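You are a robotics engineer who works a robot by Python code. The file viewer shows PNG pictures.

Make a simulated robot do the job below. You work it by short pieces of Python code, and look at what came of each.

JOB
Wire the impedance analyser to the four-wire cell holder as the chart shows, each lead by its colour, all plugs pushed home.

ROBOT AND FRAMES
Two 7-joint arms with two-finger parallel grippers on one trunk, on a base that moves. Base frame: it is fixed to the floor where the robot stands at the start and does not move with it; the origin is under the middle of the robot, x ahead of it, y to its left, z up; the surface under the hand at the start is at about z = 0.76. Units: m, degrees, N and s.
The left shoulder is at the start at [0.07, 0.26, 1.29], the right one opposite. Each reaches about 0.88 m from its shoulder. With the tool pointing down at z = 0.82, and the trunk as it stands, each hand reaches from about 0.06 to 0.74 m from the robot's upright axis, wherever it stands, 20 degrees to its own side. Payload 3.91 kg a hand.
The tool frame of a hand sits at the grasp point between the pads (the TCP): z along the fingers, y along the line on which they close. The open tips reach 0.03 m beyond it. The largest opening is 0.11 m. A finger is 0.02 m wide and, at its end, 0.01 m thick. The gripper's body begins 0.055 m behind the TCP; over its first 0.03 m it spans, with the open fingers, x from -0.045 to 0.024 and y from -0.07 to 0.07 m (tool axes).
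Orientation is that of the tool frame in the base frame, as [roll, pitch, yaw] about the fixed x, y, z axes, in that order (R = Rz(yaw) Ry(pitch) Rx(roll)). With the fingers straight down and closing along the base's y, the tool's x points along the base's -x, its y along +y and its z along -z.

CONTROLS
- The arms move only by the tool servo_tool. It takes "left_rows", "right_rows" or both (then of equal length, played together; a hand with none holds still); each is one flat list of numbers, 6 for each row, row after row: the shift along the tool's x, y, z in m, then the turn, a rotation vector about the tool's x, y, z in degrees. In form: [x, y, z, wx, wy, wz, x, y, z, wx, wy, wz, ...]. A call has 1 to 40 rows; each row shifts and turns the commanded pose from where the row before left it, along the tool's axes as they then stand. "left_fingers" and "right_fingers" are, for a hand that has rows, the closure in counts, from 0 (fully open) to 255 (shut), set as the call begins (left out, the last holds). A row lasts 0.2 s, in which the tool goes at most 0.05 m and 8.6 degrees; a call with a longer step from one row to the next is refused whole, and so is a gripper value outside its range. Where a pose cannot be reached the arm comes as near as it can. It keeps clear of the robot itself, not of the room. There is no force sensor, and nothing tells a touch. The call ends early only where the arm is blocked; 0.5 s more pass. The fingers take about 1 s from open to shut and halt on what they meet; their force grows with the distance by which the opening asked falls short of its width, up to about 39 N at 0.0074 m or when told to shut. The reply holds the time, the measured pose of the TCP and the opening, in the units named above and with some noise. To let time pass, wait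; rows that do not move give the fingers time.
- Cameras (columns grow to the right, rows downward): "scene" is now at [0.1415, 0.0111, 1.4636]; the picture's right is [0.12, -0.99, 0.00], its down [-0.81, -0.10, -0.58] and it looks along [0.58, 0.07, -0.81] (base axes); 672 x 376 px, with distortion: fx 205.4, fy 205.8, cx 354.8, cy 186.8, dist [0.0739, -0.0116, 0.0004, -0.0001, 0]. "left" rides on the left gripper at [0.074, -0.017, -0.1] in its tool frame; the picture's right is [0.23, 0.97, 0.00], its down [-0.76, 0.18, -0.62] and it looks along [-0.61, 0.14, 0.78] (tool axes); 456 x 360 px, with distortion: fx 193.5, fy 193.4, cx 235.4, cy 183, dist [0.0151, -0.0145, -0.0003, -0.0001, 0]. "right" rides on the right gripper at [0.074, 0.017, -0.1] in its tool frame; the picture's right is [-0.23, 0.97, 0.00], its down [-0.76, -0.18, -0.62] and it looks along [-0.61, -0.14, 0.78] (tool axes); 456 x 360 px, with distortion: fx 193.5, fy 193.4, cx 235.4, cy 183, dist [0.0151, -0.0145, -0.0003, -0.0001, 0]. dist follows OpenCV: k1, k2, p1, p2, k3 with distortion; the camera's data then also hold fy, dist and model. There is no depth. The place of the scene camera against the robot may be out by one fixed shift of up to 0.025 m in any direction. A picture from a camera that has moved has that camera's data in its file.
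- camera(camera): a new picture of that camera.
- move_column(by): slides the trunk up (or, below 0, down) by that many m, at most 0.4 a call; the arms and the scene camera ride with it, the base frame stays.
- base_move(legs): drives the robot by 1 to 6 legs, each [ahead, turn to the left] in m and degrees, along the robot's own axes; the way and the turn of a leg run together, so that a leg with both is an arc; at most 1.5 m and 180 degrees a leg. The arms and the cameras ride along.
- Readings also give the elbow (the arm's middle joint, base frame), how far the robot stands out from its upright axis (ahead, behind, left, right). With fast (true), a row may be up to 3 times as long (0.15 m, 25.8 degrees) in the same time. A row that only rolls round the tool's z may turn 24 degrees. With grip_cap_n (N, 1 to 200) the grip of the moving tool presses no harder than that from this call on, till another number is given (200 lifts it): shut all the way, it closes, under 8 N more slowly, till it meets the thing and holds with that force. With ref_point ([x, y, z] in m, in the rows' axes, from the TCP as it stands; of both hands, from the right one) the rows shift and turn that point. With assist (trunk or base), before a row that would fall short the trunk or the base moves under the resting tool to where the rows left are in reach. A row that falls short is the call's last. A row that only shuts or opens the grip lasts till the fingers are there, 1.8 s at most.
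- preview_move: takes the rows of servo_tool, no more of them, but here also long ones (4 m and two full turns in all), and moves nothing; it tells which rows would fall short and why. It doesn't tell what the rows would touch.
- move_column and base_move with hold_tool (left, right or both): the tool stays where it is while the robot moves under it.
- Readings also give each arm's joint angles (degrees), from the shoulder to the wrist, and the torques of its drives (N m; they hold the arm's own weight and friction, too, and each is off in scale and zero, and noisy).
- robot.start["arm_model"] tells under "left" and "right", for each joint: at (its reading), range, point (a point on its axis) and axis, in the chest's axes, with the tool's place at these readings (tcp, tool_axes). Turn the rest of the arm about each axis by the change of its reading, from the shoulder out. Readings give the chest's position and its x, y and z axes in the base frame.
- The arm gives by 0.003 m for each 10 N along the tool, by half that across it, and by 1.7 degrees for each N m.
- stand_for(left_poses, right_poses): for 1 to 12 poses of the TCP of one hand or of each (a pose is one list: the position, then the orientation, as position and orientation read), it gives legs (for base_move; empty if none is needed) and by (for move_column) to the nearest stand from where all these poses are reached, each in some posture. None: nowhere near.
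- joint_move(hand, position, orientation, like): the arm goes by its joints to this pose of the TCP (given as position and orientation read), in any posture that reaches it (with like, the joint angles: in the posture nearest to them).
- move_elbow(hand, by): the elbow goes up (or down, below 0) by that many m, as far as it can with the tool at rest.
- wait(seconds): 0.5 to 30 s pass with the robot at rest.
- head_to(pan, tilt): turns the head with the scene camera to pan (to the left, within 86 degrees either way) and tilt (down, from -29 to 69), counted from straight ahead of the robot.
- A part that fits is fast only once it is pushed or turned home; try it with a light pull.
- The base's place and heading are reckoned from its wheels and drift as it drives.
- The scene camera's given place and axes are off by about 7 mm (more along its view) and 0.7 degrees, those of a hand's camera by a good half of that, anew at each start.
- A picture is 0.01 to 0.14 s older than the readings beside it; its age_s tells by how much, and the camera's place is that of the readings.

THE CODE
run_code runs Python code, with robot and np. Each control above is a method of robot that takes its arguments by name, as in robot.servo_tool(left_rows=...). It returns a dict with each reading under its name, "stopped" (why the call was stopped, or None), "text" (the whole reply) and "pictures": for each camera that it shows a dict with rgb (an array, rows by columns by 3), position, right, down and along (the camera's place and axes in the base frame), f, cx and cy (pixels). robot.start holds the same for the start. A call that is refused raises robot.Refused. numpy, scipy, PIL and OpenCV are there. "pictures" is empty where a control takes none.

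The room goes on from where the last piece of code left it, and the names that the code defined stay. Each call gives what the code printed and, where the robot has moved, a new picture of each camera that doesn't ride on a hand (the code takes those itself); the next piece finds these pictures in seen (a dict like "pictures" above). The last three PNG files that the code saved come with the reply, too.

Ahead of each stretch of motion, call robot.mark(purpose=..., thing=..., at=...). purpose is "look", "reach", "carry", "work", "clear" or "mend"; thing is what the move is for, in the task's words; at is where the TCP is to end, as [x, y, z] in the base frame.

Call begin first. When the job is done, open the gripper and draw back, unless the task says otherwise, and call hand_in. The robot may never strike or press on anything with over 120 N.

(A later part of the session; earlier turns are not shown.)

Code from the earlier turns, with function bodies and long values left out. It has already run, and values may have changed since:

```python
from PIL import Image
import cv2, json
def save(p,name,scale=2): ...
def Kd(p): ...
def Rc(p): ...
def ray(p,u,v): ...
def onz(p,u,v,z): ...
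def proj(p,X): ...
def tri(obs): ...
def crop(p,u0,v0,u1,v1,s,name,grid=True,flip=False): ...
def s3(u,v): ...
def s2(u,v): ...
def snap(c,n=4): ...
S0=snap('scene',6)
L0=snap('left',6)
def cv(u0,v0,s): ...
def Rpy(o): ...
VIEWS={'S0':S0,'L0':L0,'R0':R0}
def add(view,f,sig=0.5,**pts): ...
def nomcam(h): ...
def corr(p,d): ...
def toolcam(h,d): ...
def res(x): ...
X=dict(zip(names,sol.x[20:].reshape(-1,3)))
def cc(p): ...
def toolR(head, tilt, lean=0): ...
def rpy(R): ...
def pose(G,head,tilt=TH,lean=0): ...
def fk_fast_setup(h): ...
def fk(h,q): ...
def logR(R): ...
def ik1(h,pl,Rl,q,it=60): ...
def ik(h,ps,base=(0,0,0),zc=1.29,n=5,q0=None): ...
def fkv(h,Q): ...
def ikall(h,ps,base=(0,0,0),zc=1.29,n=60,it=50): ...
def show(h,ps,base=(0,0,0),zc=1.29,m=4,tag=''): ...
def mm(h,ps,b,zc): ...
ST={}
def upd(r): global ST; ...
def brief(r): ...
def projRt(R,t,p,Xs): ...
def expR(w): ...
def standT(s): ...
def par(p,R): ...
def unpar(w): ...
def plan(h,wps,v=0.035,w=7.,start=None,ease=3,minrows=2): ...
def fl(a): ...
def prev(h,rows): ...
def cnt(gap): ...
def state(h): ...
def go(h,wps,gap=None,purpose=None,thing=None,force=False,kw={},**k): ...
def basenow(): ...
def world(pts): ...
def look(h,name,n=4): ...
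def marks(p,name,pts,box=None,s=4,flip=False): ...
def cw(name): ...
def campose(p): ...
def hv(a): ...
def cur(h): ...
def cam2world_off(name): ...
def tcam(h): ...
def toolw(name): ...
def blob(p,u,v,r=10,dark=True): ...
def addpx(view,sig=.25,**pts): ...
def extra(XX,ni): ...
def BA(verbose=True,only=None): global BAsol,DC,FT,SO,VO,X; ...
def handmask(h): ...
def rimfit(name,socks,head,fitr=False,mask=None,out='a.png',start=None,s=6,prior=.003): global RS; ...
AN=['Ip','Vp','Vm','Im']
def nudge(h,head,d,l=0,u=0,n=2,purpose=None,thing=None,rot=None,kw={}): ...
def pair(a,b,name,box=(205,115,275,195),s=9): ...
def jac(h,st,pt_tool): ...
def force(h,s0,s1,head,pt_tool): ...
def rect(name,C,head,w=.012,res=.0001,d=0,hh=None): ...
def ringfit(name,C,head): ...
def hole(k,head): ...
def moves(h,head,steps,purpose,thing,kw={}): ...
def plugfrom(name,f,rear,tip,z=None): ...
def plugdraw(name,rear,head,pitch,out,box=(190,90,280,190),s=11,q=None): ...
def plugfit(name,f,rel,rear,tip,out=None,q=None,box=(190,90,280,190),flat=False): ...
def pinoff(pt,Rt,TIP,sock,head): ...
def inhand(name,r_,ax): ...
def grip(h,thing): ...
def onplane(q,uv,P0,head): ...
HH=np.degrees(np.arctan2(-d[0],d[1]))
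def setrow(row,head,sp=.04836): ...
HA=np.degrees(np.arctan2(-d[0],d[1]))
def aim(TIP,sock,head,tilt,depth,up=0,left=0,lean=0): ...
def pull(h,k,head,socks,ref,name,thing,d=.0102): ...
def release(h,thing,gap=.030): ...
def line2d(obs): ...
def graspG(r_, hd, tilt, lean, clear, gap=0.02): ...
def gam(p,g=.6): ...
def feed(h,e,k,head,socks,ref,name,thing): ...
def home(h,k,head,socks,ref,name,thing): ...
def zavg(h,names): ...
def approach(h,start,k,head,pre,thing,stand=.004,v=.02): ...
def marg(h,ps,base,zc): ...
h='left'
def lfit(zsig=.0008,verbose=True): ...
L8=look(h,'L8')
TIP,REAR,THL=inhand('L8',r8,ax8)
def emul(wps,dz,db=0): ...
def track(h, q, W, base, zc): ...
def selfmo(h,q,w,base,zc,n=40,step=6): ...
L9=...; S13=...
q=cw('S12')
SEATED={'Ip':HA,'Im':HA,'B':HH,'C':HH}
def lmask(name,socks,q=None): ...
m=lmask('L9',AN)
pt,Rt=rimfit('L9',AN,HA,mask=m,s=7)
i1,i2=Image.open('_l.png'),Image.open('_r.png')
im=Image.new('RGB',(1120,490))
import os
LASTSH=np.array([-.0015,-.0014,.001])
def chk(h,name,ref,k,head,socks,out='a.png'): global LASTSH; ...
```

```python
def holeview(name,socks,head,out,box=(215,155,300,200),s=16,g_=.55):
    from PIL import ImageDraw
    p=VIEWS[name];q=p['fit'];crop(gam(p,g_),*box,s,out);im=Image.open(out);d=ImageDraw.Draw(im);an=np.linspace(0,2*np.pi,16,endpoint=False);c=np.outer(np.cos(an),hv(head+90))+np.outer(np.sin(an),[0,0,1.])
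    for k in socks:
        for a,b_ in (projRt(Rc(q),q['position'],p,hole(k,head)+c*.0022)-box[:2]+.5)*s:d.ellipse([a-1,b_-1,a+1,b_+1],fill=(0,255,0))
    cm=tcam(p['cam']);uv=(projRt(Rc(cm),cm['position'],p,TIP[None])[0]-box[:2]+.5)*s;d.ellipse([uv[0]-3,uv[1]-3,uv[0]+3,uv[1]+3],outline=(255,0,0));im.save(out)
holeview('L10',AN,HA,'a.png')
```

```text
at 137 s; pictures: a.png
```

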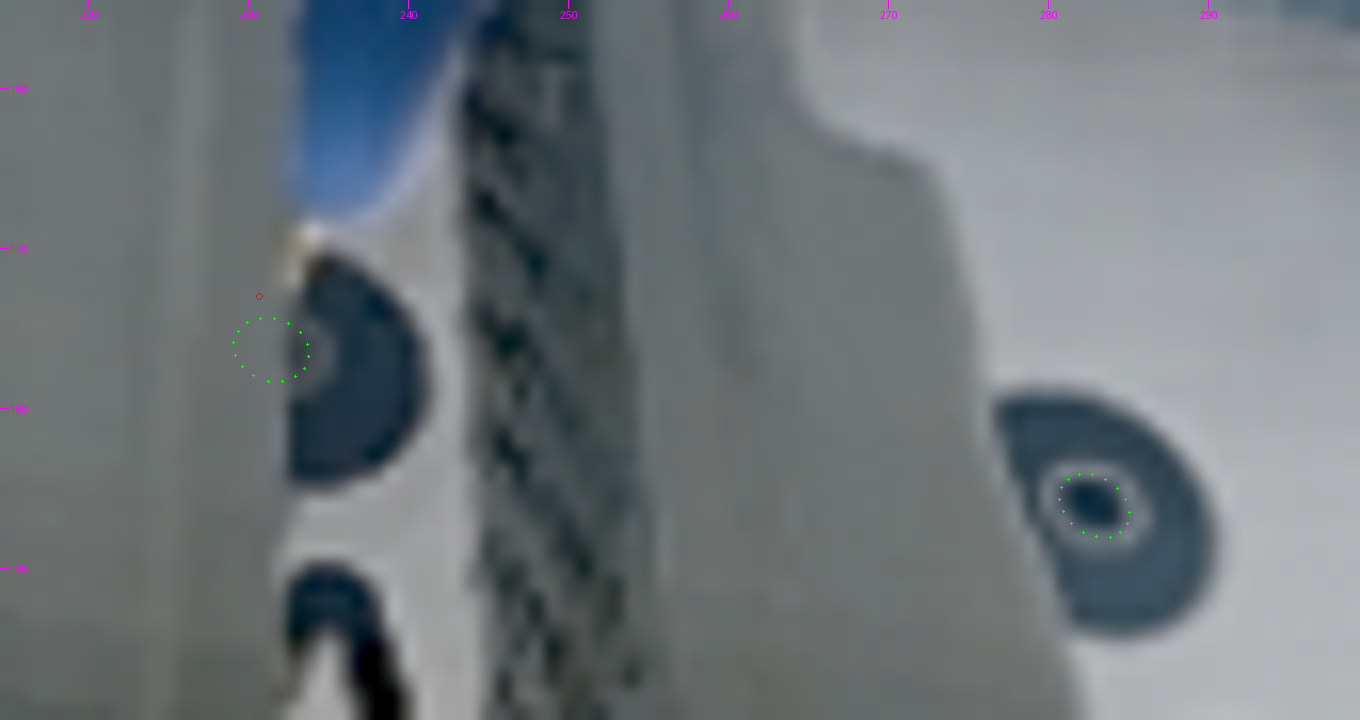

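```python
TB='blue lead, plug in V-'
moves(h,HA,[(.001,.0010,-.0004),(.001,.0006,-.0003),(.002,0,0),(.003,0,0),(.003,0,0)],'work',TB)
e=chk(h,'L11','L10','Vm',HA,AN)
```

```text
left G [ 0.5558  0.1452  0.8094 15.5902 17.8776 -0.1575] gap 0.0105 q [0.7, 18.0, -22.8, 95.2, -7.4, -79.4, 68.3] elbow [0.2725, 0.3422, 1.0527] chest z 1.4161 stopped None t 137.8
torques [17.09, 4.19, 5.17, 4.83, 0.48, 0.66, -0.01]
rim pts {'Ip': 28, 'Vp': 24, 'Vm': 4, 'Im': 26} rms px 0.14 shift mm [ 0.4  1.2 -0.8] rot [ 0.02  0.   -0.03] r 0.00874
depth,left,up [0.0044 0.0004 0.001 ] fit-reading [ 0.0019 -0.0005  0.0006] G [ 0.5577  0.1447  0.81   15.5635 17.8792 -0.134 ] z read [0.8094 0.8092]
hand pushes with (fwd,left,up) N [ 3.1 -0.5 -0.9] resid [ 0.2   0.69 -0.15  0.03 -0.04 -0.01 -0.05]
at 138 s; pictures: scene, a.png
```

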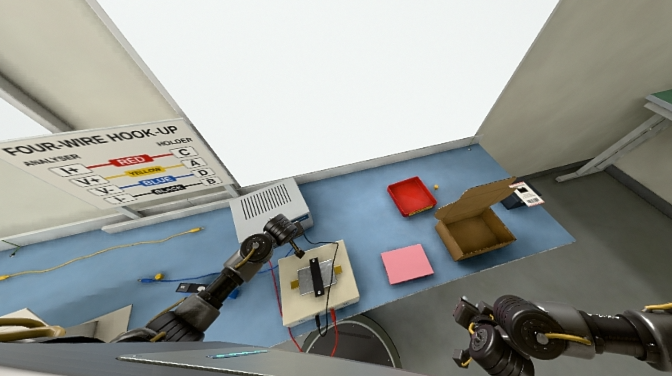

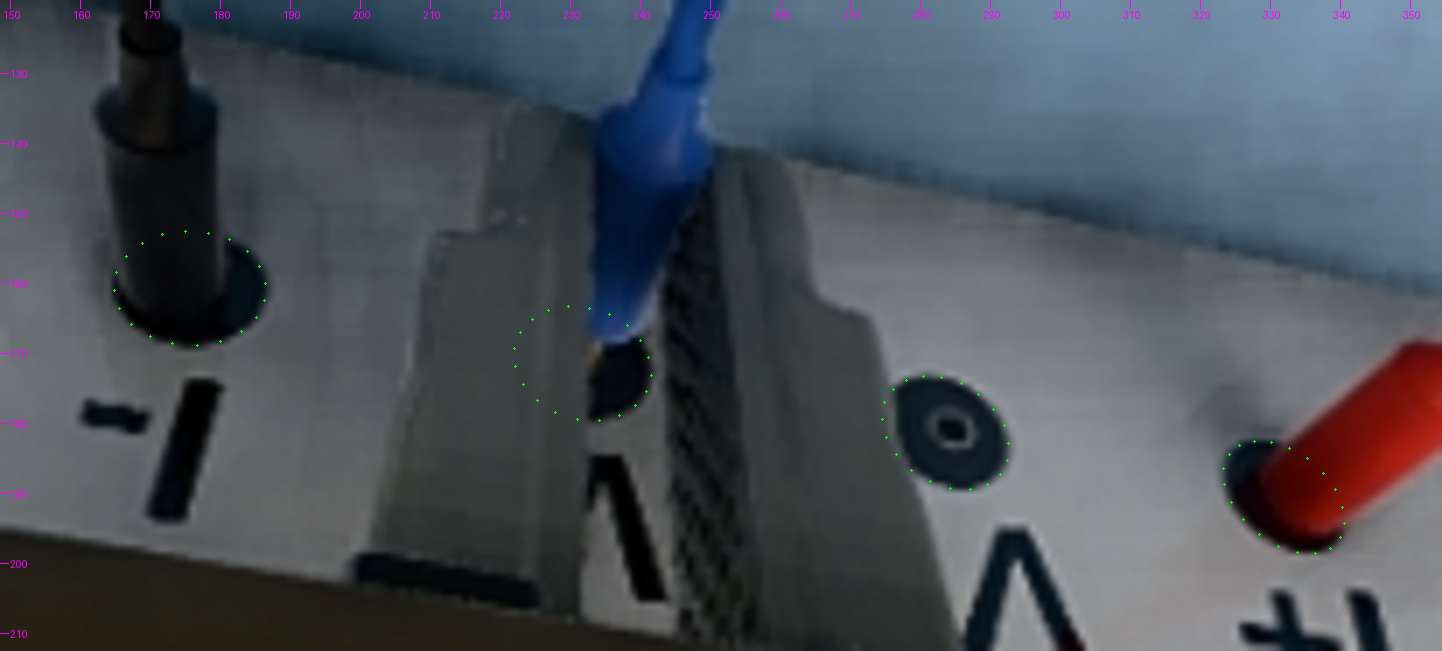

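```python
moves(h,HA,[(.004,0,-.0002)]*3+[(.0035,0,0),(.0025,0,0)],'work',TB)
e=chk(h,'L12','L10','Vm',HA,AN)
```

```text
left G [ 0.5674  0.1489  0.8098 15.4089 17.5199 -0.1038] gap 0.0105 q [1.4, 16.7, -19.4, 93.3, -9.5, -78.9, 66.4] elbow [0.2733, 0.3308, 1.0518] chest z 1.4155 stopped None t 139.1
torques [25.08, 9.14, 10.49, 4.11, 1.57, 1.7, 0.0]
rim pts {'Ip': 29, 'Vp': 36, 'Vm': 0, 'Im': 27} rms px 0.16 shift mm [-1.1 -0.7 -0.4] rot [-0.03  0.   -0.  ] r 0.00873
depth,left,up [0.0153 0.0003 0.0008] fit-reading [ 0.0008 -0.0012  0.0002] G [ 0.5683  0.1476  0.81   15.4059 17.51   -0.1325] z read [0.8098 0.8103]
hand pushes with (fwd,left,up) N [17.8 -0.7 -5.1] resid [ 2.56  0.63  1.   -0.24 -0.31 -0.08 -0.03]
at 139 s; pictures: scene, a.png
```

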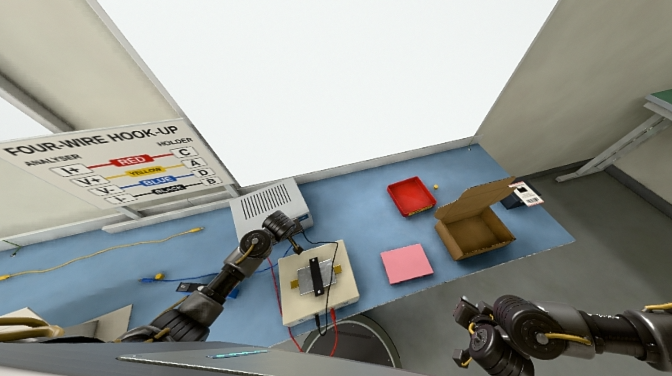

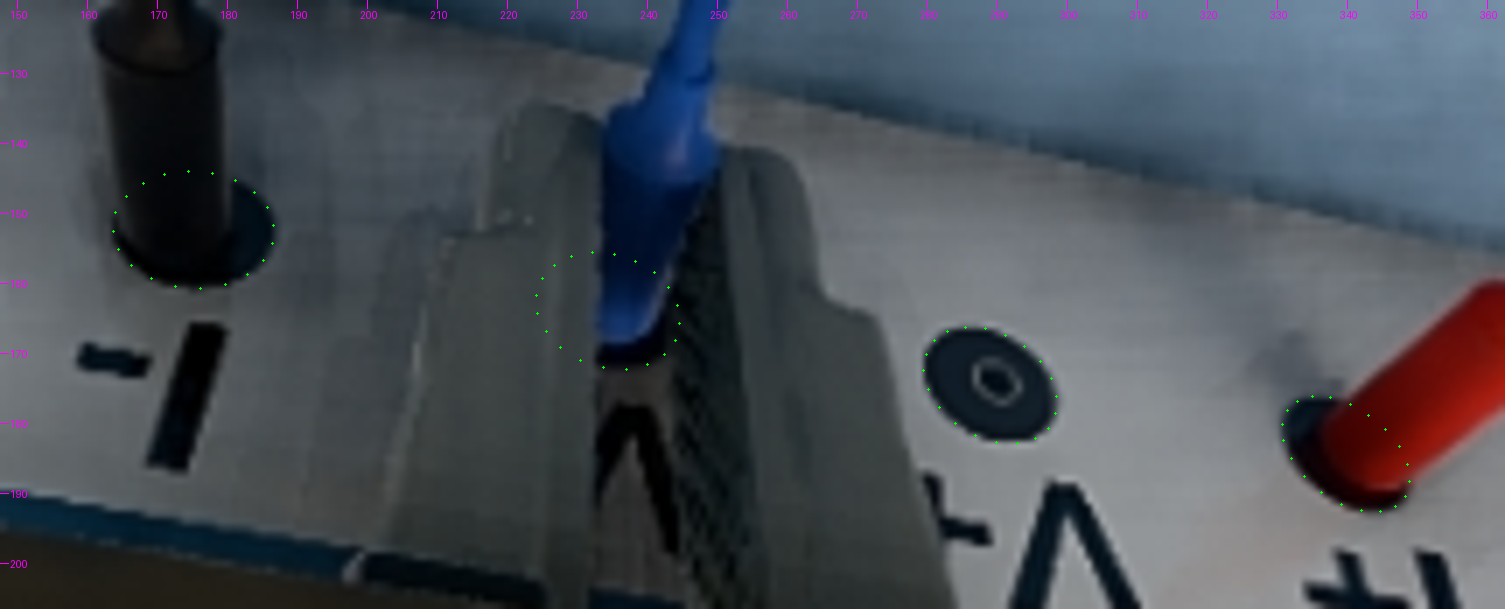

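```python
def seatview(name,socks,head,out,s=14,g_=.5,r=16):
    from PIL import ImageDraw
    p=VIEWS[name];q=p['fit'];an=np.linspace(0,2*np.pi,24,endpoint=False);c=np.outer(np.cos(an),hv(head+90))+np.outer(np.sin(an),[0,0,1.]);ims=[]
    for k in socks:
        u,v=projRt(Rc(q),q['position'],p,hole(k,head)[None])[0].round().astype(int);box=(u-r,v-r,u+r,v+r);crop(gam(p,g_),*box,s,'_t.png');im=Image.open('_t.png').copy();d=ImageDraw.Draw(im)
        for a,b_ in (projRt(Rc(q),q['position'],p,hole(k,head)+c*.006)-box[:2]+.5)*s:d.ellipse([a-1,b_-1,a+1,b_+1],fill=(0,255,0))
        d.text((30,30),k,fill=(255,255,0));ims.append(im)
    import os;os.remove('_t.png');o=Image.new('RGB',(sum(i.width for i in ims),ims[0].height))
    for j,i in enumerate(ims):o.paste(i,(j*i.width,0))
    o.save(out)
seatview('L12',['Im','Vm','Ip'],HA,'a.png');pair(gam(L8),gam(VIEWS['L12']),'b.png',box=(210,115,275,190))
```

```text
at 139 s; pictures: a.png, b.png
```

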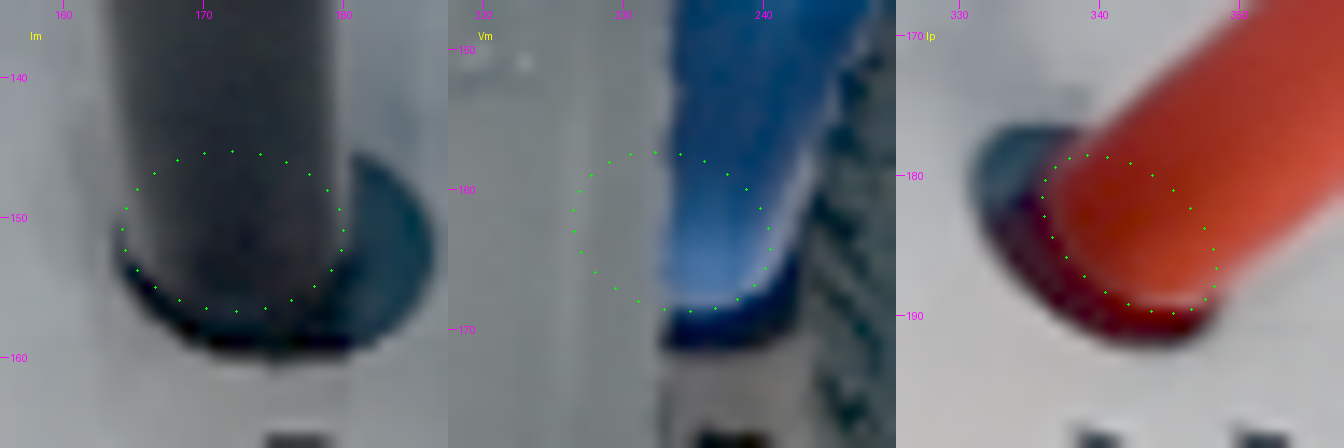

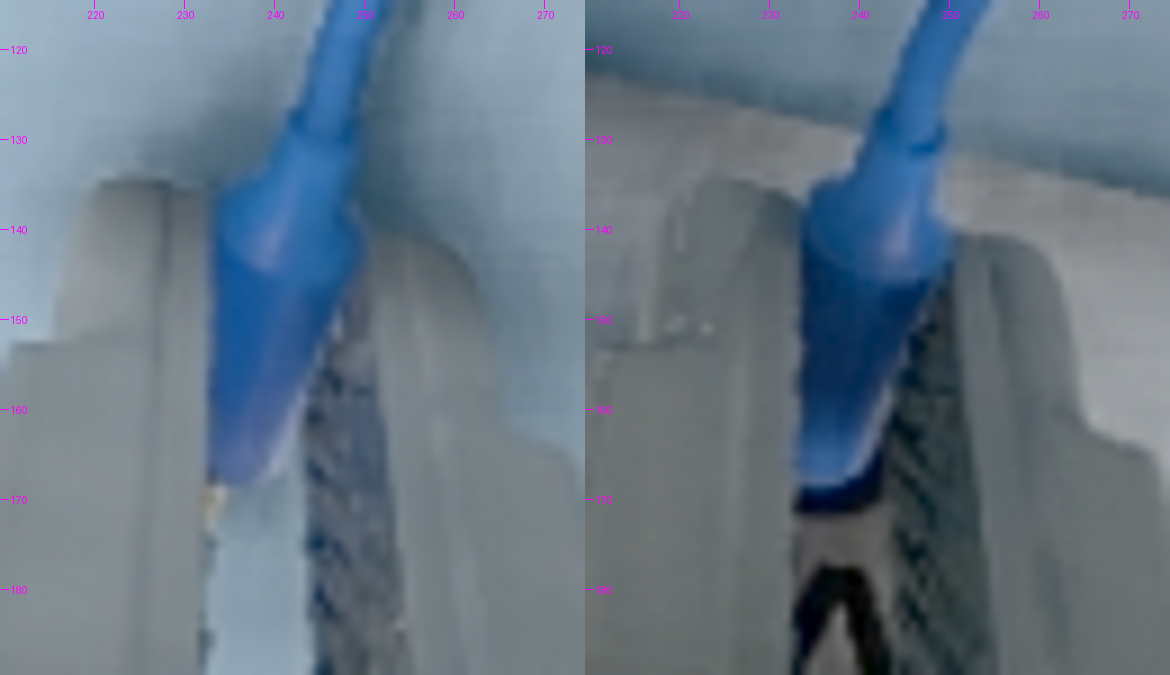

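```python
e=pull(h,'Vm',HA,AN,'L10','L13',TB,d=.0112);seatview('L13',['Im','Vm','Ip'],HA,'b.png')
S14=look('scene','S14');crop(S14,120,255,220,310,12,'c.png')
```

```text
left G [ 0.5663  0.1485  0.8094 15.6024 18.6361 -0.4112] gap 0.0105 q [1.4, 18.4, -22.8, 94.2, -7.0, -78.4, 68.0] elbow [0.2756, 0.3418, 1.0537] chest z 1.4152 stopped None t 140.1
torques [9.04, 1.36, 2.71, 3.41, -0.39, -0.51, -0.05]
rim pts {'Ip': 28, 'Vp': 35, 'Vm': 0, 'Im': 25} rms px 0.12 shift mm [ 0.9  0.1 -0.1] rot [-0.   -0.01 -0.01] r 0.00874
depth,left,up [0.0151 0.0002 0.001 ] fit-reading [ 0.0017 -0.0011  0.0001] G [ 0.568   0.1474  0.8095 15.5926 18.6404 -0.4152] z read [0.8094 0.8081]
hand pushes with (fwd,left,up) N [-6.2  1.4 -2.9] resid [-1.74  0.39  0.4   0.22  0.02  0.02 -0.14]
at 140 s; pictures: scene, a.png, b.png, c.png
```

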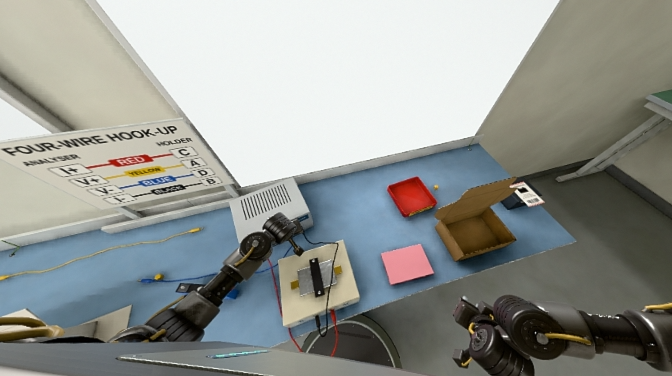

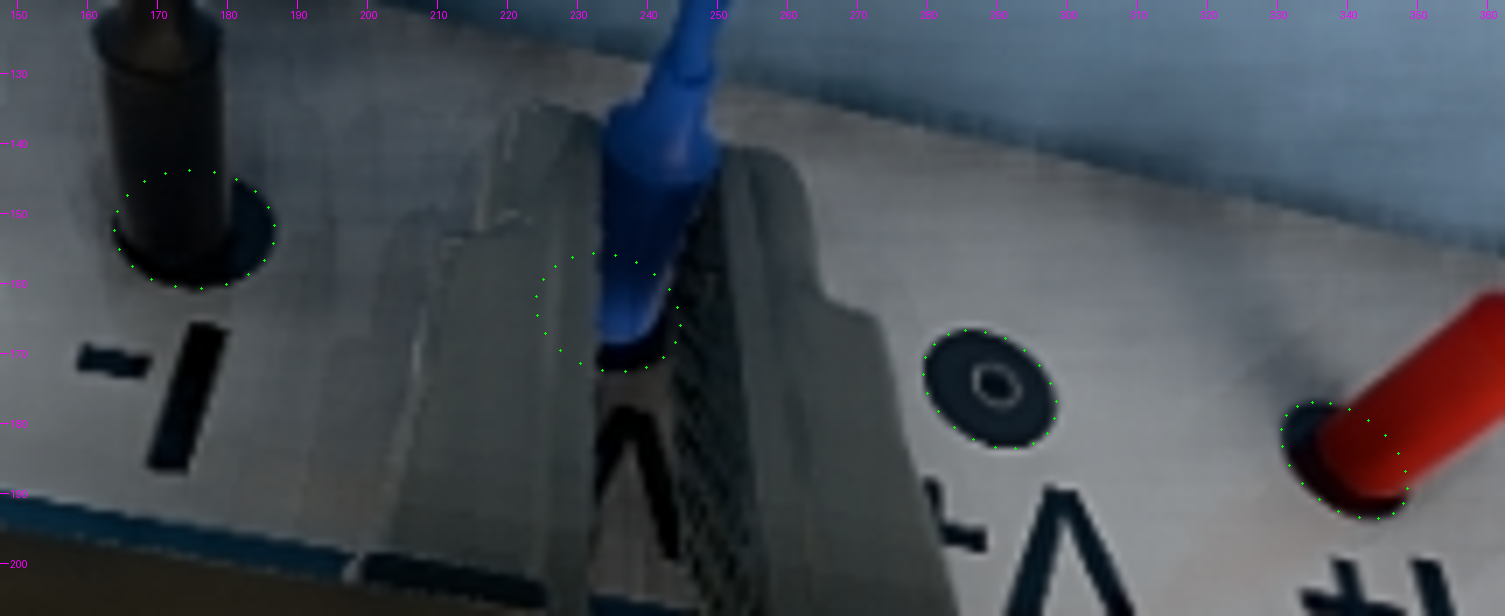

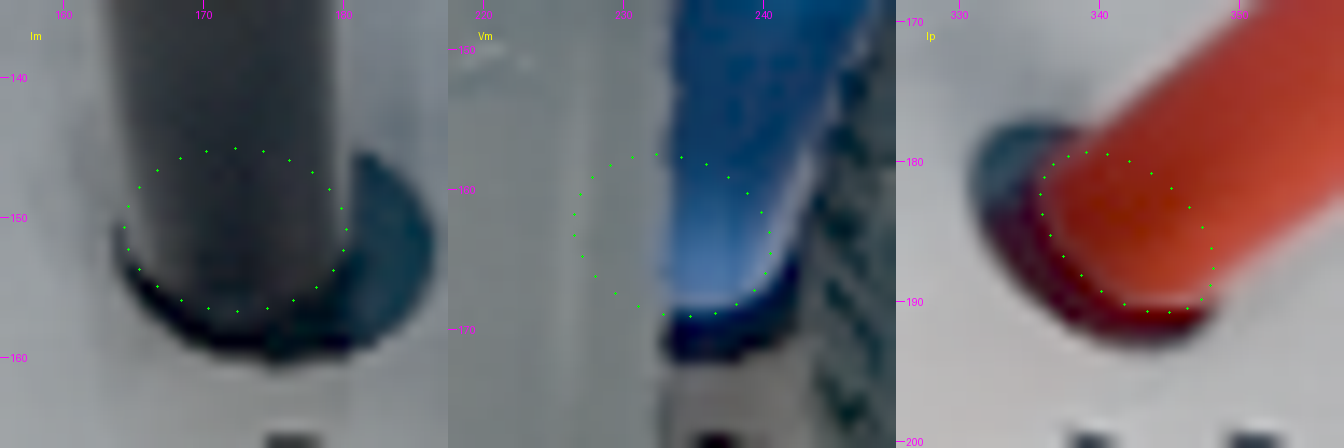

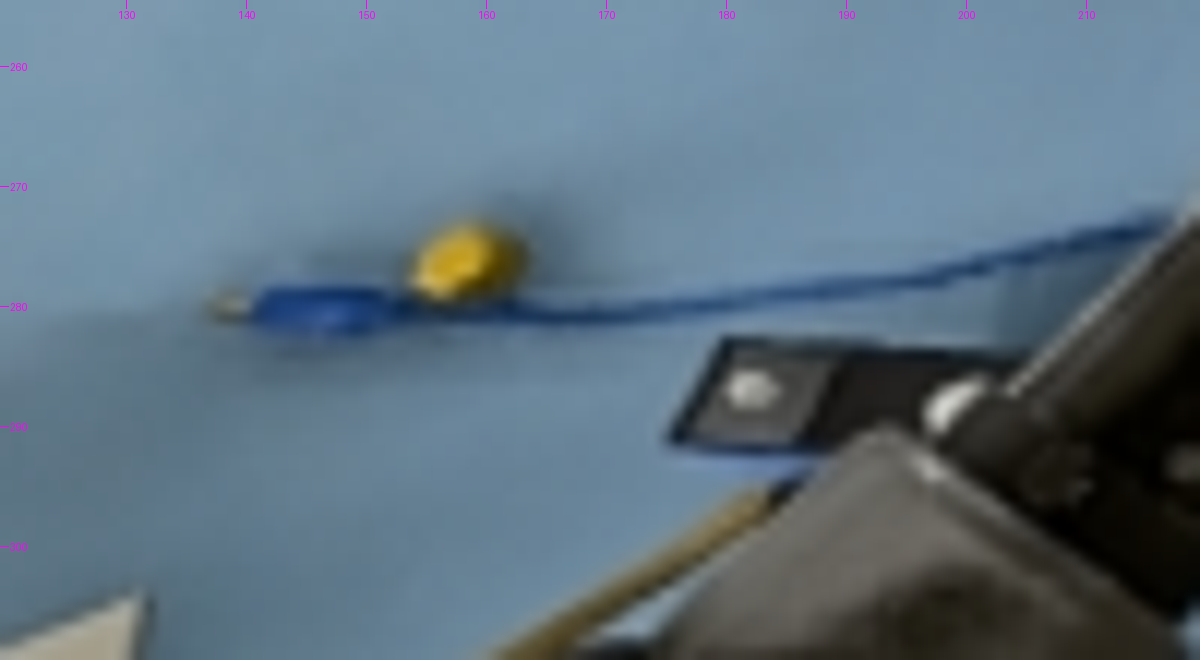

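```python
q=cw('S14');k_=cv(120,255,12)
capS=onz(q,*k_(466,262),.768);print('cap',capS,X['cap'])
off=X['cap']-capS;off[2]=0
rr=onz(q,*k_(382,311),.767)+off;tt=onz(q,*k_(215,306),.767)+off;print(rr,tt,np.linalg.norm(tt-rr),np.degrees(np.arctan2(*(tt-rr)[[1,0]])))
for xy in[(600,317),(800,300),(1000,260),(1150,225)]:print(onz(q,*k_(*xy),.763)+off)
save(gam(S0,.8),'a.png',2);save(gam(L0,.8),'b.png',3);crop(gam(S14,.7),0,230,240,376,5,'c.png')
```

```text
cap [0.5353 0.6059 0.768 ] [0.5402 0.6099 0.7683]
[0.5319 0.6288 0.767 ] [0.5454 0.6734 0.767 ] 0.046612539078757405 73.11580849088347
[0.5159 0.573  0.763 ]
[0.5062 0.5199 0.763 ]
[0.5033 0.4671 0.763 ]
[0.5027 0.4266 0.763 ]
at 140 s; pictures: a.png, b.png, c.png
```

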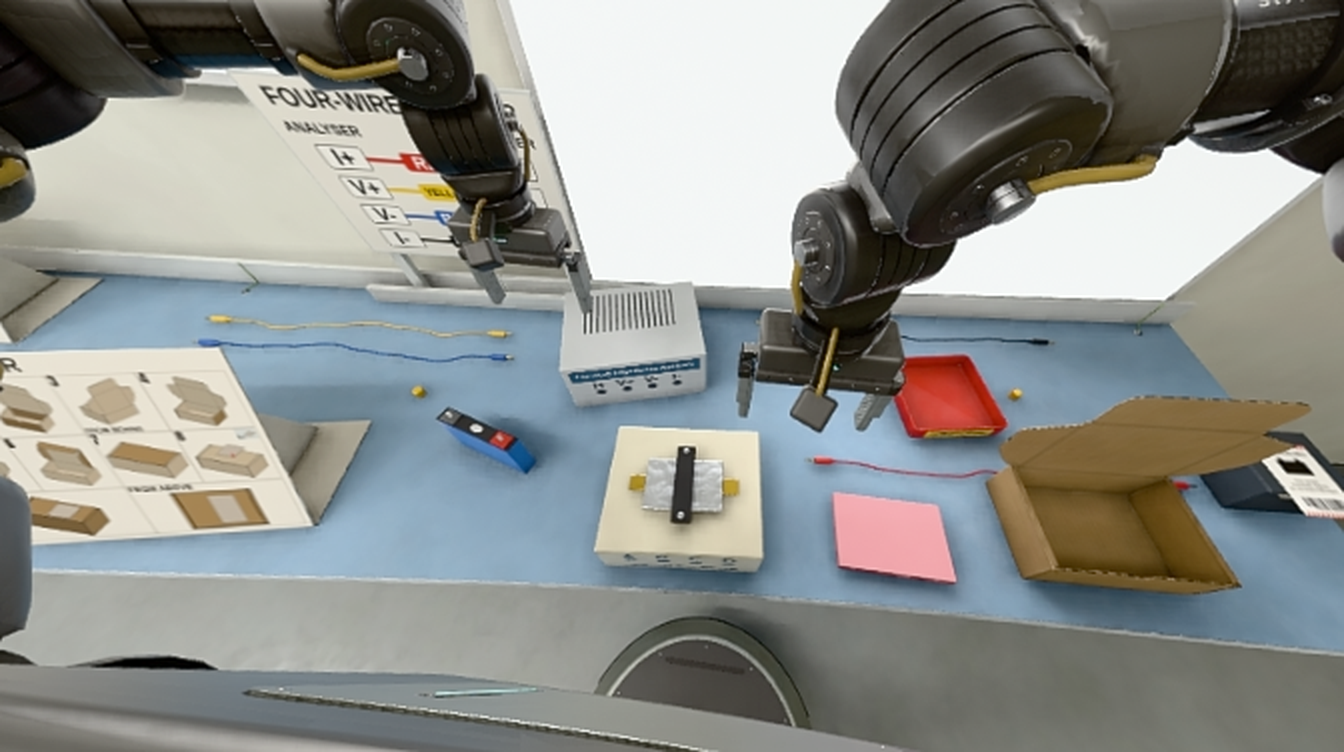

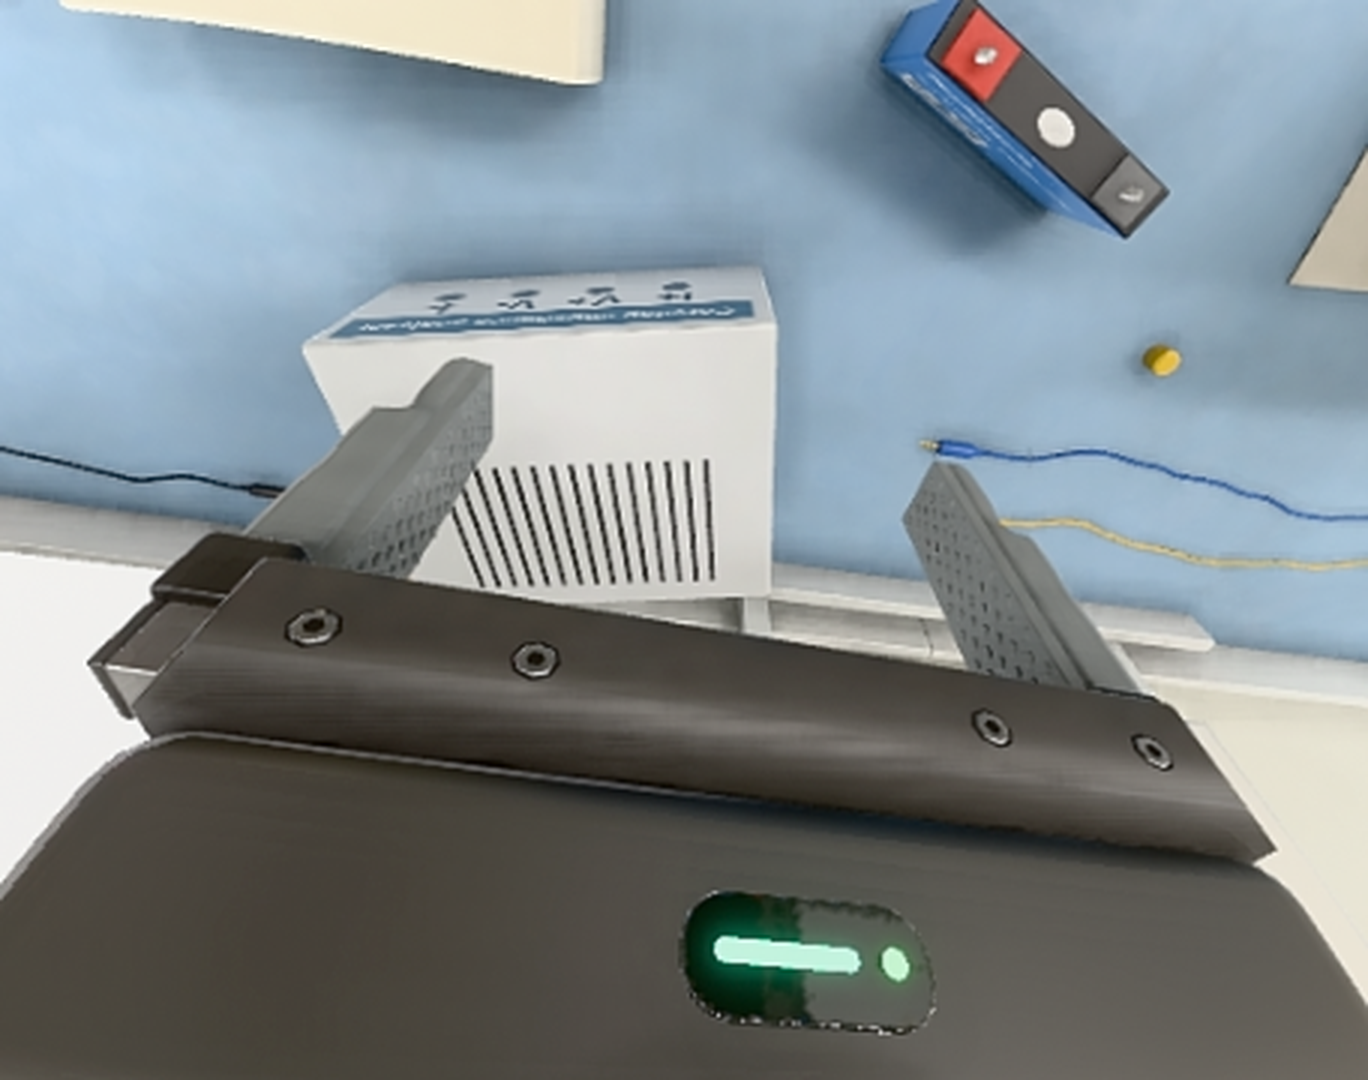

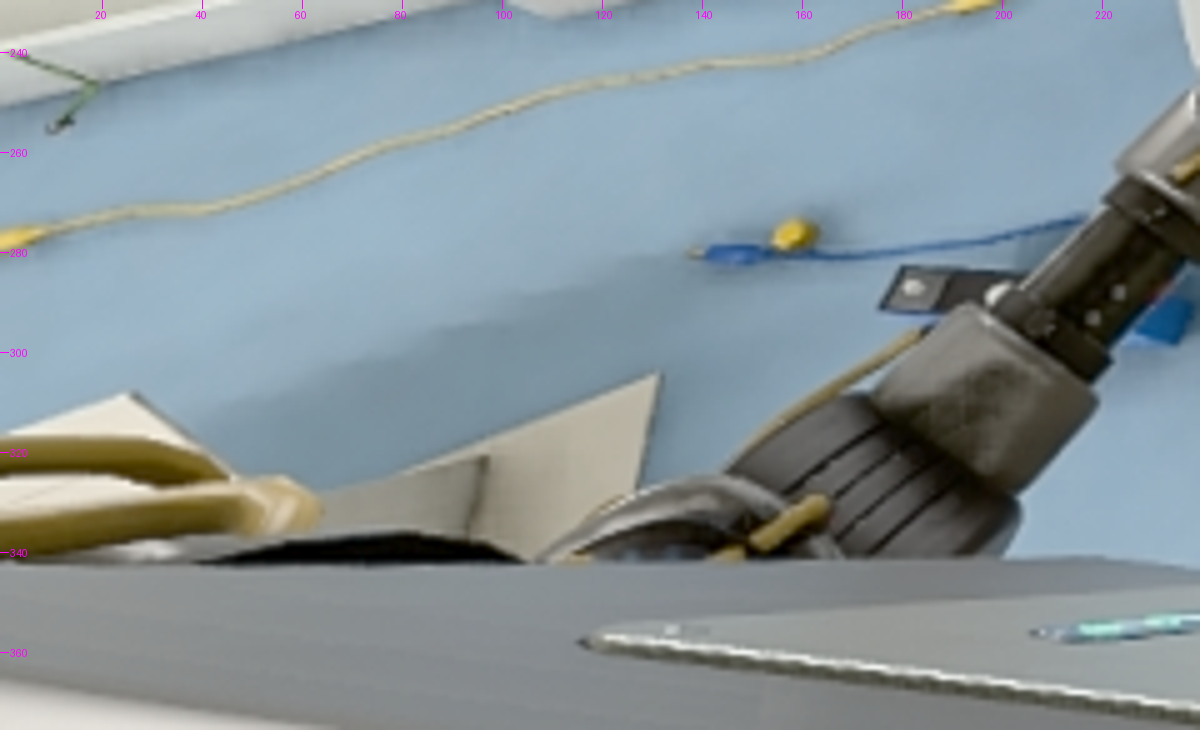

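```python
print(tri([(cw('S0'),110,173.5),(cw('S14'),25.5,308.1)]))
c=tcam('left')
for uv in[(87.8,186.2),(389.5,234.5),(43,235),(425,283)]:
    o,w=ray(c,*uv);print(uv,(o+w*(.024-o[0])/w[0]).round(3))
b,zc=basenow()
for db in(.095,.12):
  bb=(b[0]-db*np.cos(np.radians(b[2])),b[1]-db*np.sin(np.radians(b[2])),b[2])
  for t in(10,13,16,20):
    print(db,t,'D',marg(h,pose([.265,-.027,.809],HH,t),bb,zc),'A',marg(h,pose([.255,.122,.809],HH,t),bb,zc))
pathF=[[.557,.146,.865,15.6,18,0],[.548,.20,.925,24,18,0],[.565,.45,.915,55,15,0],[.539,.630,.825,73,13,0]]
rows,Q=plan(h,pathF+[[.535,.640,.77,73,13,0]],v=.04,w=7.5);print(len(rows),prev(h,rows))
qq=track(h,ST['left_joint angles'],Q,b,zc);print(qq[::3].round())
```

```text
(array([0.4217, 0.6401, 1.0354]), [0.003023062673133802, 0.00302306267313369])
(87.8, 186.2) [ 0.024 -0.053 -0.058]
(389.5, 234.5) [ 0.024  0.052 -0.058]
(43, 235) [ 0.024 -0.053 -0.076]
(425, 283) [ 0.024  0.052 -0.076]
0.095 10 D ([9, 3, -51, 90, -49, -91, 124], 24, [0.19, 0.26, 1.04]) A ([-5, 25, -53, 111, -6, -87, 87], 28, [0.15, 0.42, 1.06])
0.095 13 D ([12, 4, -56, 89, -53, -91, 133], 24, [0.2, 0.25, 1.05]) A ([2, 29, -68, 112, 3, -87, 92], 28, [0.19, 0.42, 1.07])
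0.095 16 D ([14, 8, -77, 93, 11, -91, 90], 23, [0.22, 0.28, 1.05]) A ([10, 30, -79, 111, 1, -87, 103], 27, [0.23, 0.42, 1.08])
0.095 20 D ([18, 9, -81, 93, -2, -92, 107], 23, [0.24, 0.27, 1.06]) A ([21, 30, -97, 111, 8, -89, 111], 26, [0.28, 0.4, 1.09])
0.12 10 D ([11, 2, -49, 87, -46, -90, 120], 25, [0.17, 0.26, 1.05]) A ([-5, 22, -50, 109, 3, -87, 75], 28, [0.12, 0.41, 1.06])
0.12 13 D ([12, 3, -73, 87, 46, -89, 51], 25, [0.17, 0.26, 1.05]) A ([0, 26, -59, 110, -1, -86, 88], 28, [0.15, 0.42, 1.06])
0.12 16 D ([17, 4, -60, 86, -57, -89, 141], 26, [0.21, 0.25, 1.06]) A ([7, 29, -71, 110, 2, -86, 95], 28, [0.19, 0.42, 1.07])
0.12 20 D ([19, 6, -87, 88, 41, -90, 69], 24, [0.21, 0.26, 1.06]) A ([17, 30, -86, 109, 1, -88, 109], 27, [0.24, 0.41, 1.09])
19 every row is in reach
[[   1.   18.  -23.   94.   -7.  -79.   68.]
 [  -1.   14.  -14.  109.  -11.  -93.   63.]
 [  -7.   12.    4.  118.   -5. -101.   56.]
 [  -6.   10.   23.  113.    1. -100.   44.]
 [  -2.   12.   40.  102.    5.  -97.   35.]
 [   2.   16.   53.   84.    6.  -88.   31.]
 [   6.   21.   59.   59.    4.  -69.   29.]]
at 140 s; pictures: scene
```

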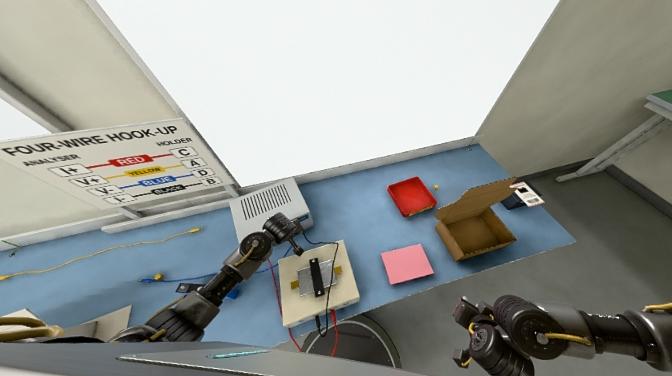

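```python
release(h,TB,gap=.028)
go(h,pathF,purpose='reach',thing='blue lead, far plug',v=.04,w=7.5)
L14=look(h,'L14');save(gam(L14,.8),'a.png',3);crop(L14,195,60,295,190,9,'b.png')
S15=look('scene','S15');crop(gam(S15,.8),0,150,400,376,3,'c.png')
def armpts(h):
    P_,R_,pts,axs=fk(h,np.array(ST[h+'_joint angles']));return world(np.r_[pts,[P_]])
print(armpts(h).round(3))
```

```text
left G [ 0.5644  0.1471  0.8086 15.5017 18.3129 -0.1254] gap 0.0278 q [1.2, 18.1, -22.5, 94.2, -7.3, -78.7, 67.8] elbow [0.2753, 0.3419, 1.0504] chest z 1.4147 stopped None t 140.8
18 rows
left G [ 0.5348  0.6318  0.8232 72.8201 12.6765  0.1396] gap 0.0278 q [4.5, 18.9, 59.0, 70.2, 6.3, -78.1, 26.7] elbow [0.2952, 0.3813, 1.0705] chest z 1.4147 stopped None t 144.8
[[0.177 0.187 1.415]
 [0.202 0.254 1.415]
 [0.223 0.286 1.308]
 [0.294 0.378 1.068]
 [0.468 0.53  1.032]
 [0.521 0.587 1.031]
 [0.525 0.599 0.978]
 [0.533 0.627 0.846]]
at 145 s; pictures: scene, a.png, b.png, c.png
```

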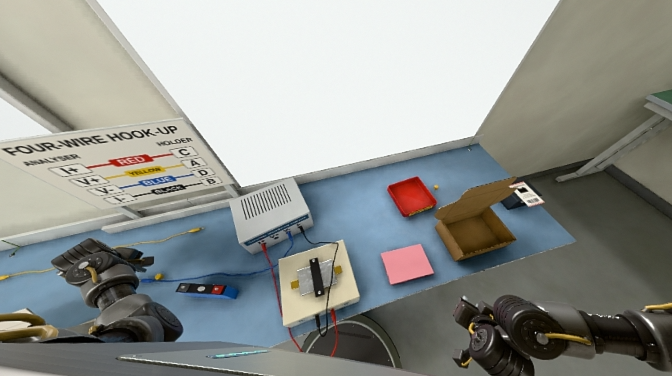

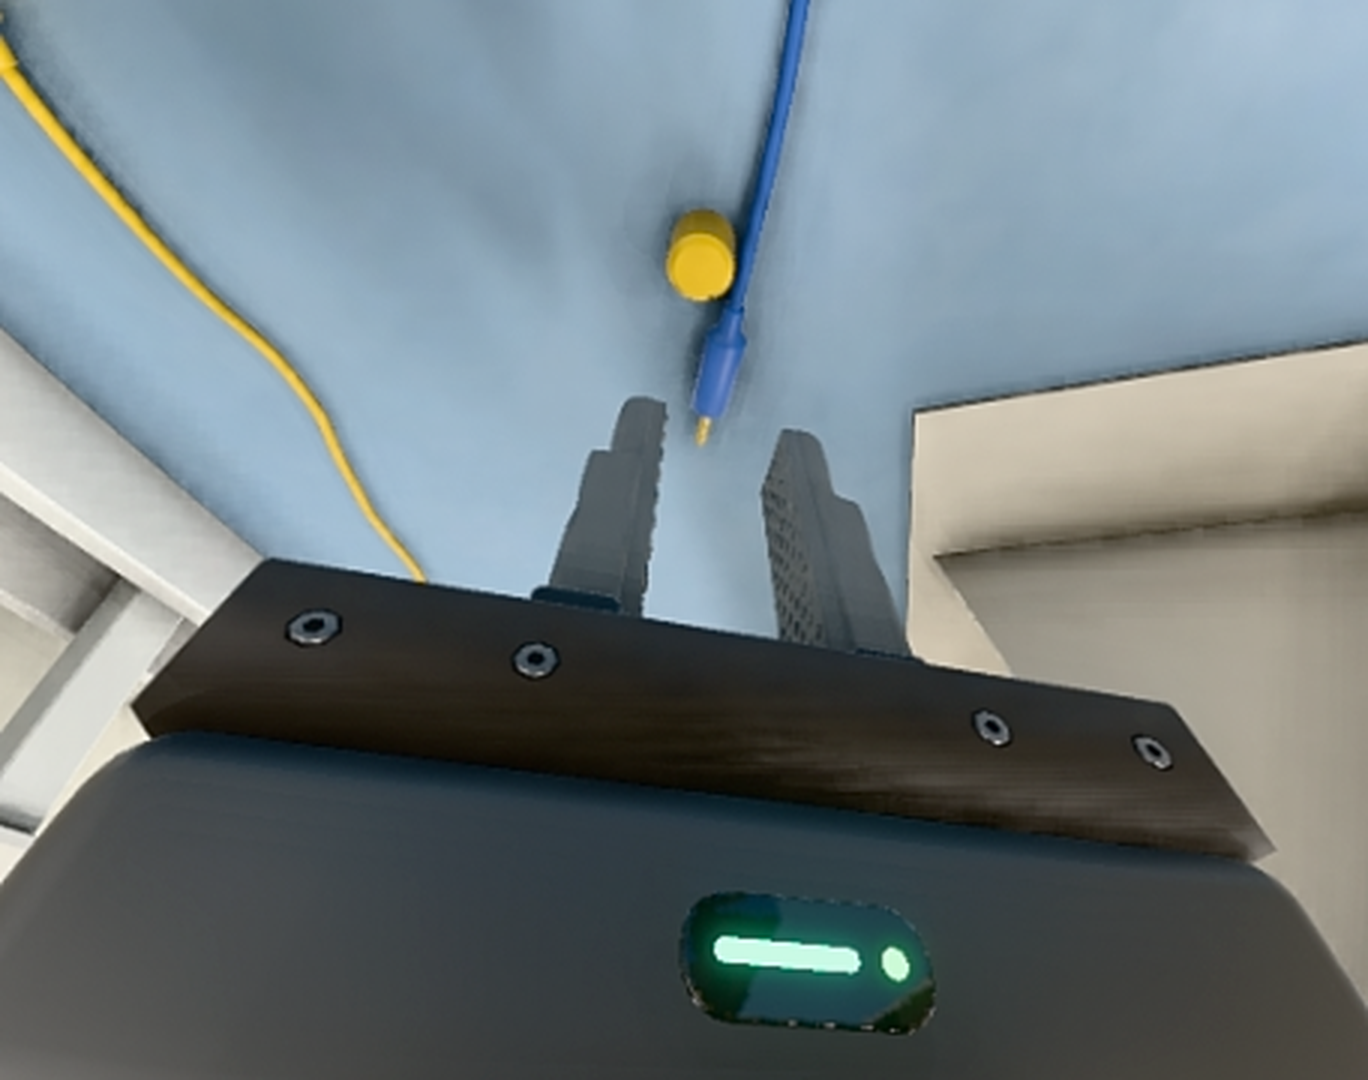

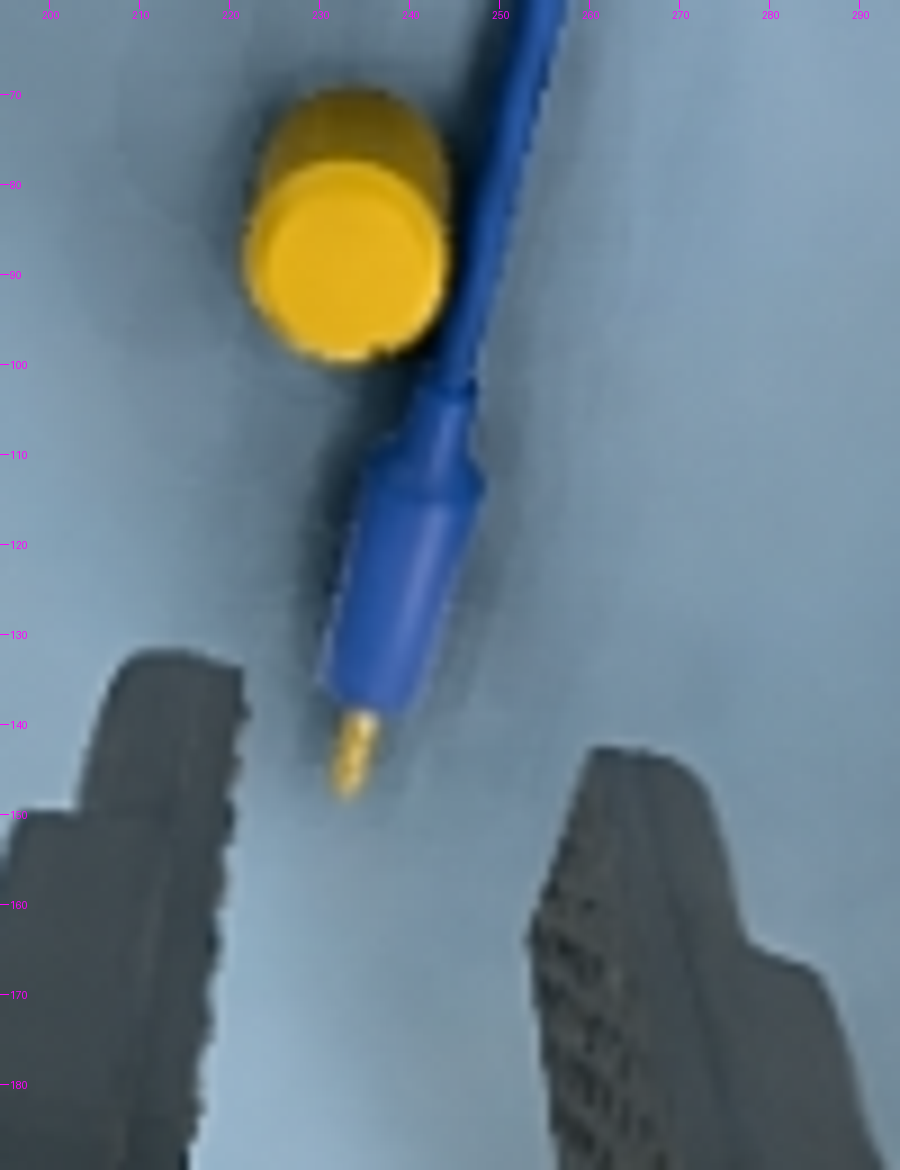

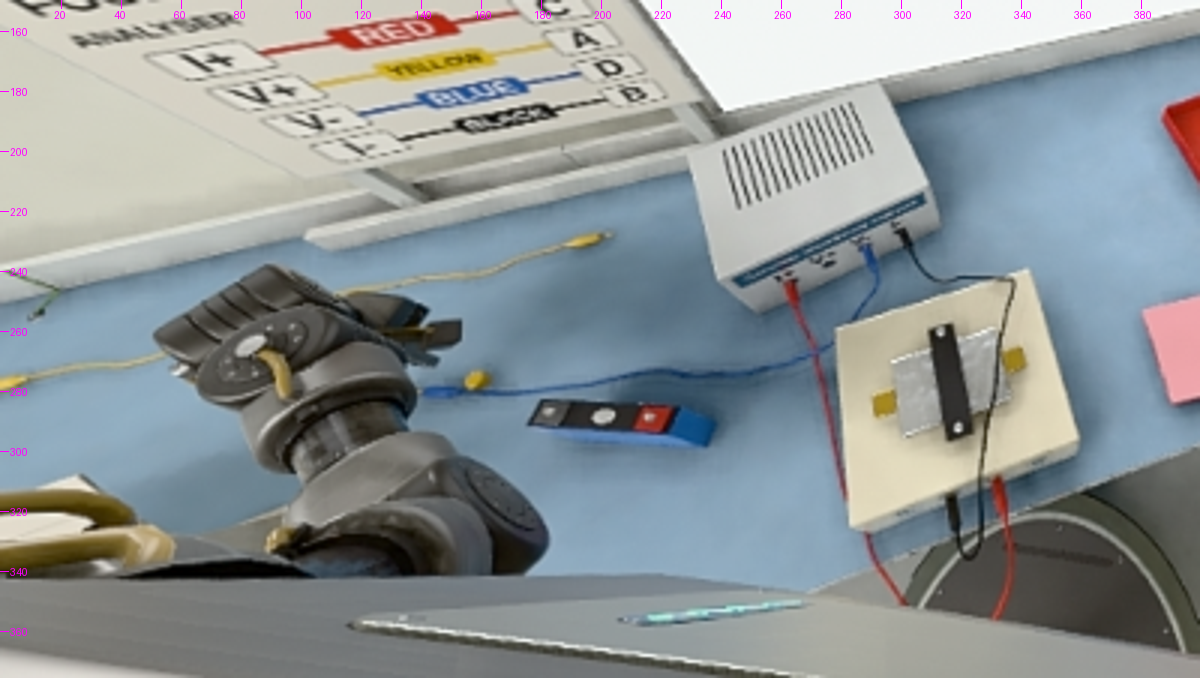

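```python
f=cv(195,60,9)
r_,ax,hd,ph=plugfit('L14',f,(452,385),(426,470),(349,779),out='a.png',box=(200,85,290,165))
r_,ax,hd,ph=plugfit('L14',f,(452,385),(426,470),(349,779),flat=True)
q=cw('L14');print(zavg(h,['L14']))
cb=onz(q,*f(353,88),.761);print('cap base rear',cb)
for z in(.774,.776,.778):
    a_=onz(q,*f(345,160),z);b_=onz(q,*f(345,363),z);l_=onz(q,*f(243,262),z);r2=onz(q,*f(448,262),z);cn=(a_+b_)/2
    print(z,'rear',a_,'diam',np.linalg.norm(a_-b_).round(4),np.linalg.norm(l_-r2).round(4),'centre rel plug rear',((cn-r_)@hv(hd)).round(4),((cn-r_)@hv(hd+90)).round(4))
print(graspG(r_,hd,13,0,.0015))
```

```text
rear [0.5337 0.6332 0.7666] heading 73.7 pitch 0.1 res [-0.1 -0.3  0.2  0.3 -0.  -0.1]
rear [0.5337 0.6332 0.7666] heading 73.7 pitch 0.0 res [-0.1 -0.2  0.2  0.3 -0.  -0.1]
[0.8232 0.8234]
cap base rear [0.5388 0.5984 0.761 ]
0.774 rear [0.5388 0.5991 0.774 ] diam 0.018 0.0184 centre rel plug rear -0.0224 -0.0127
0.776 rear [0.5386 0.5983 0.776 ] diam 0.0178 0.0182 centre rel plug rear -0.0234 -0.0127
0.778 rear [0.5384 0.5975 0.778 ] diam 0.0176 0.0179 centre rel plug rear -0.0243 -0.0128
(array([0.5364, 0.6423, 0.7681]), np.float64(0.0015296392722757846))
at 145 s; pictures: a.png
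```

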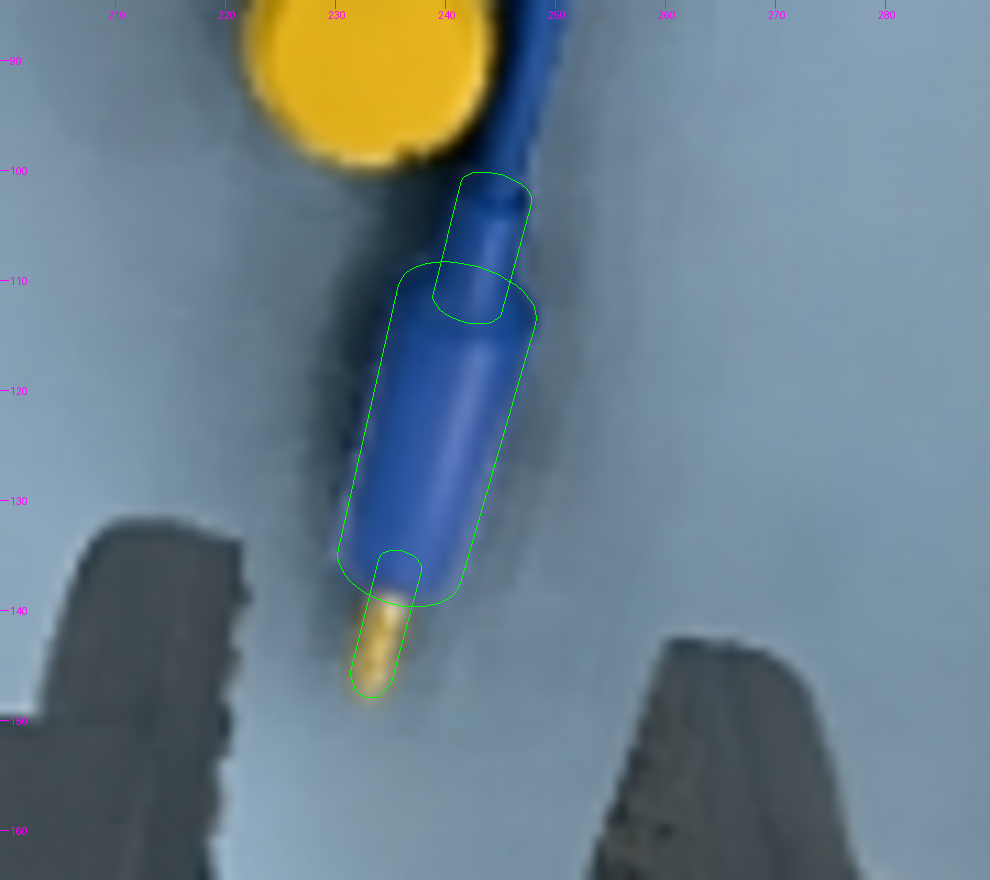

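```python
Gb=r_+.0105*hv(73.7)
go(h,[[Gb[0],Gb[1],0.7690,73.7,14,0]],purpose='reach',thing='blue lead, far plug',v=.02)
L15=look(h,'L15');crop(gam(L15,.7),195,90,285,190,11,'a.png');print(zavg(h,['L15']))
plugdraw('L15',r_,hd,0,'b.png',box=(195,90,285,190))
```

```text
5 rows
left G [ 0.5368  0.6448  0.77   74.1452 14.1186 -0.0956] gap 0.0278 q [6.8, 21.6, 59.0, 54.3, 6.2, -64.5, 27.9] elbow [0.312, 0.3845, 1.0786] chest z 1.4147 stopped None t 146.2
[0.77   0.7678]
at 146 s; pictures: scene, a.png, b.png
```

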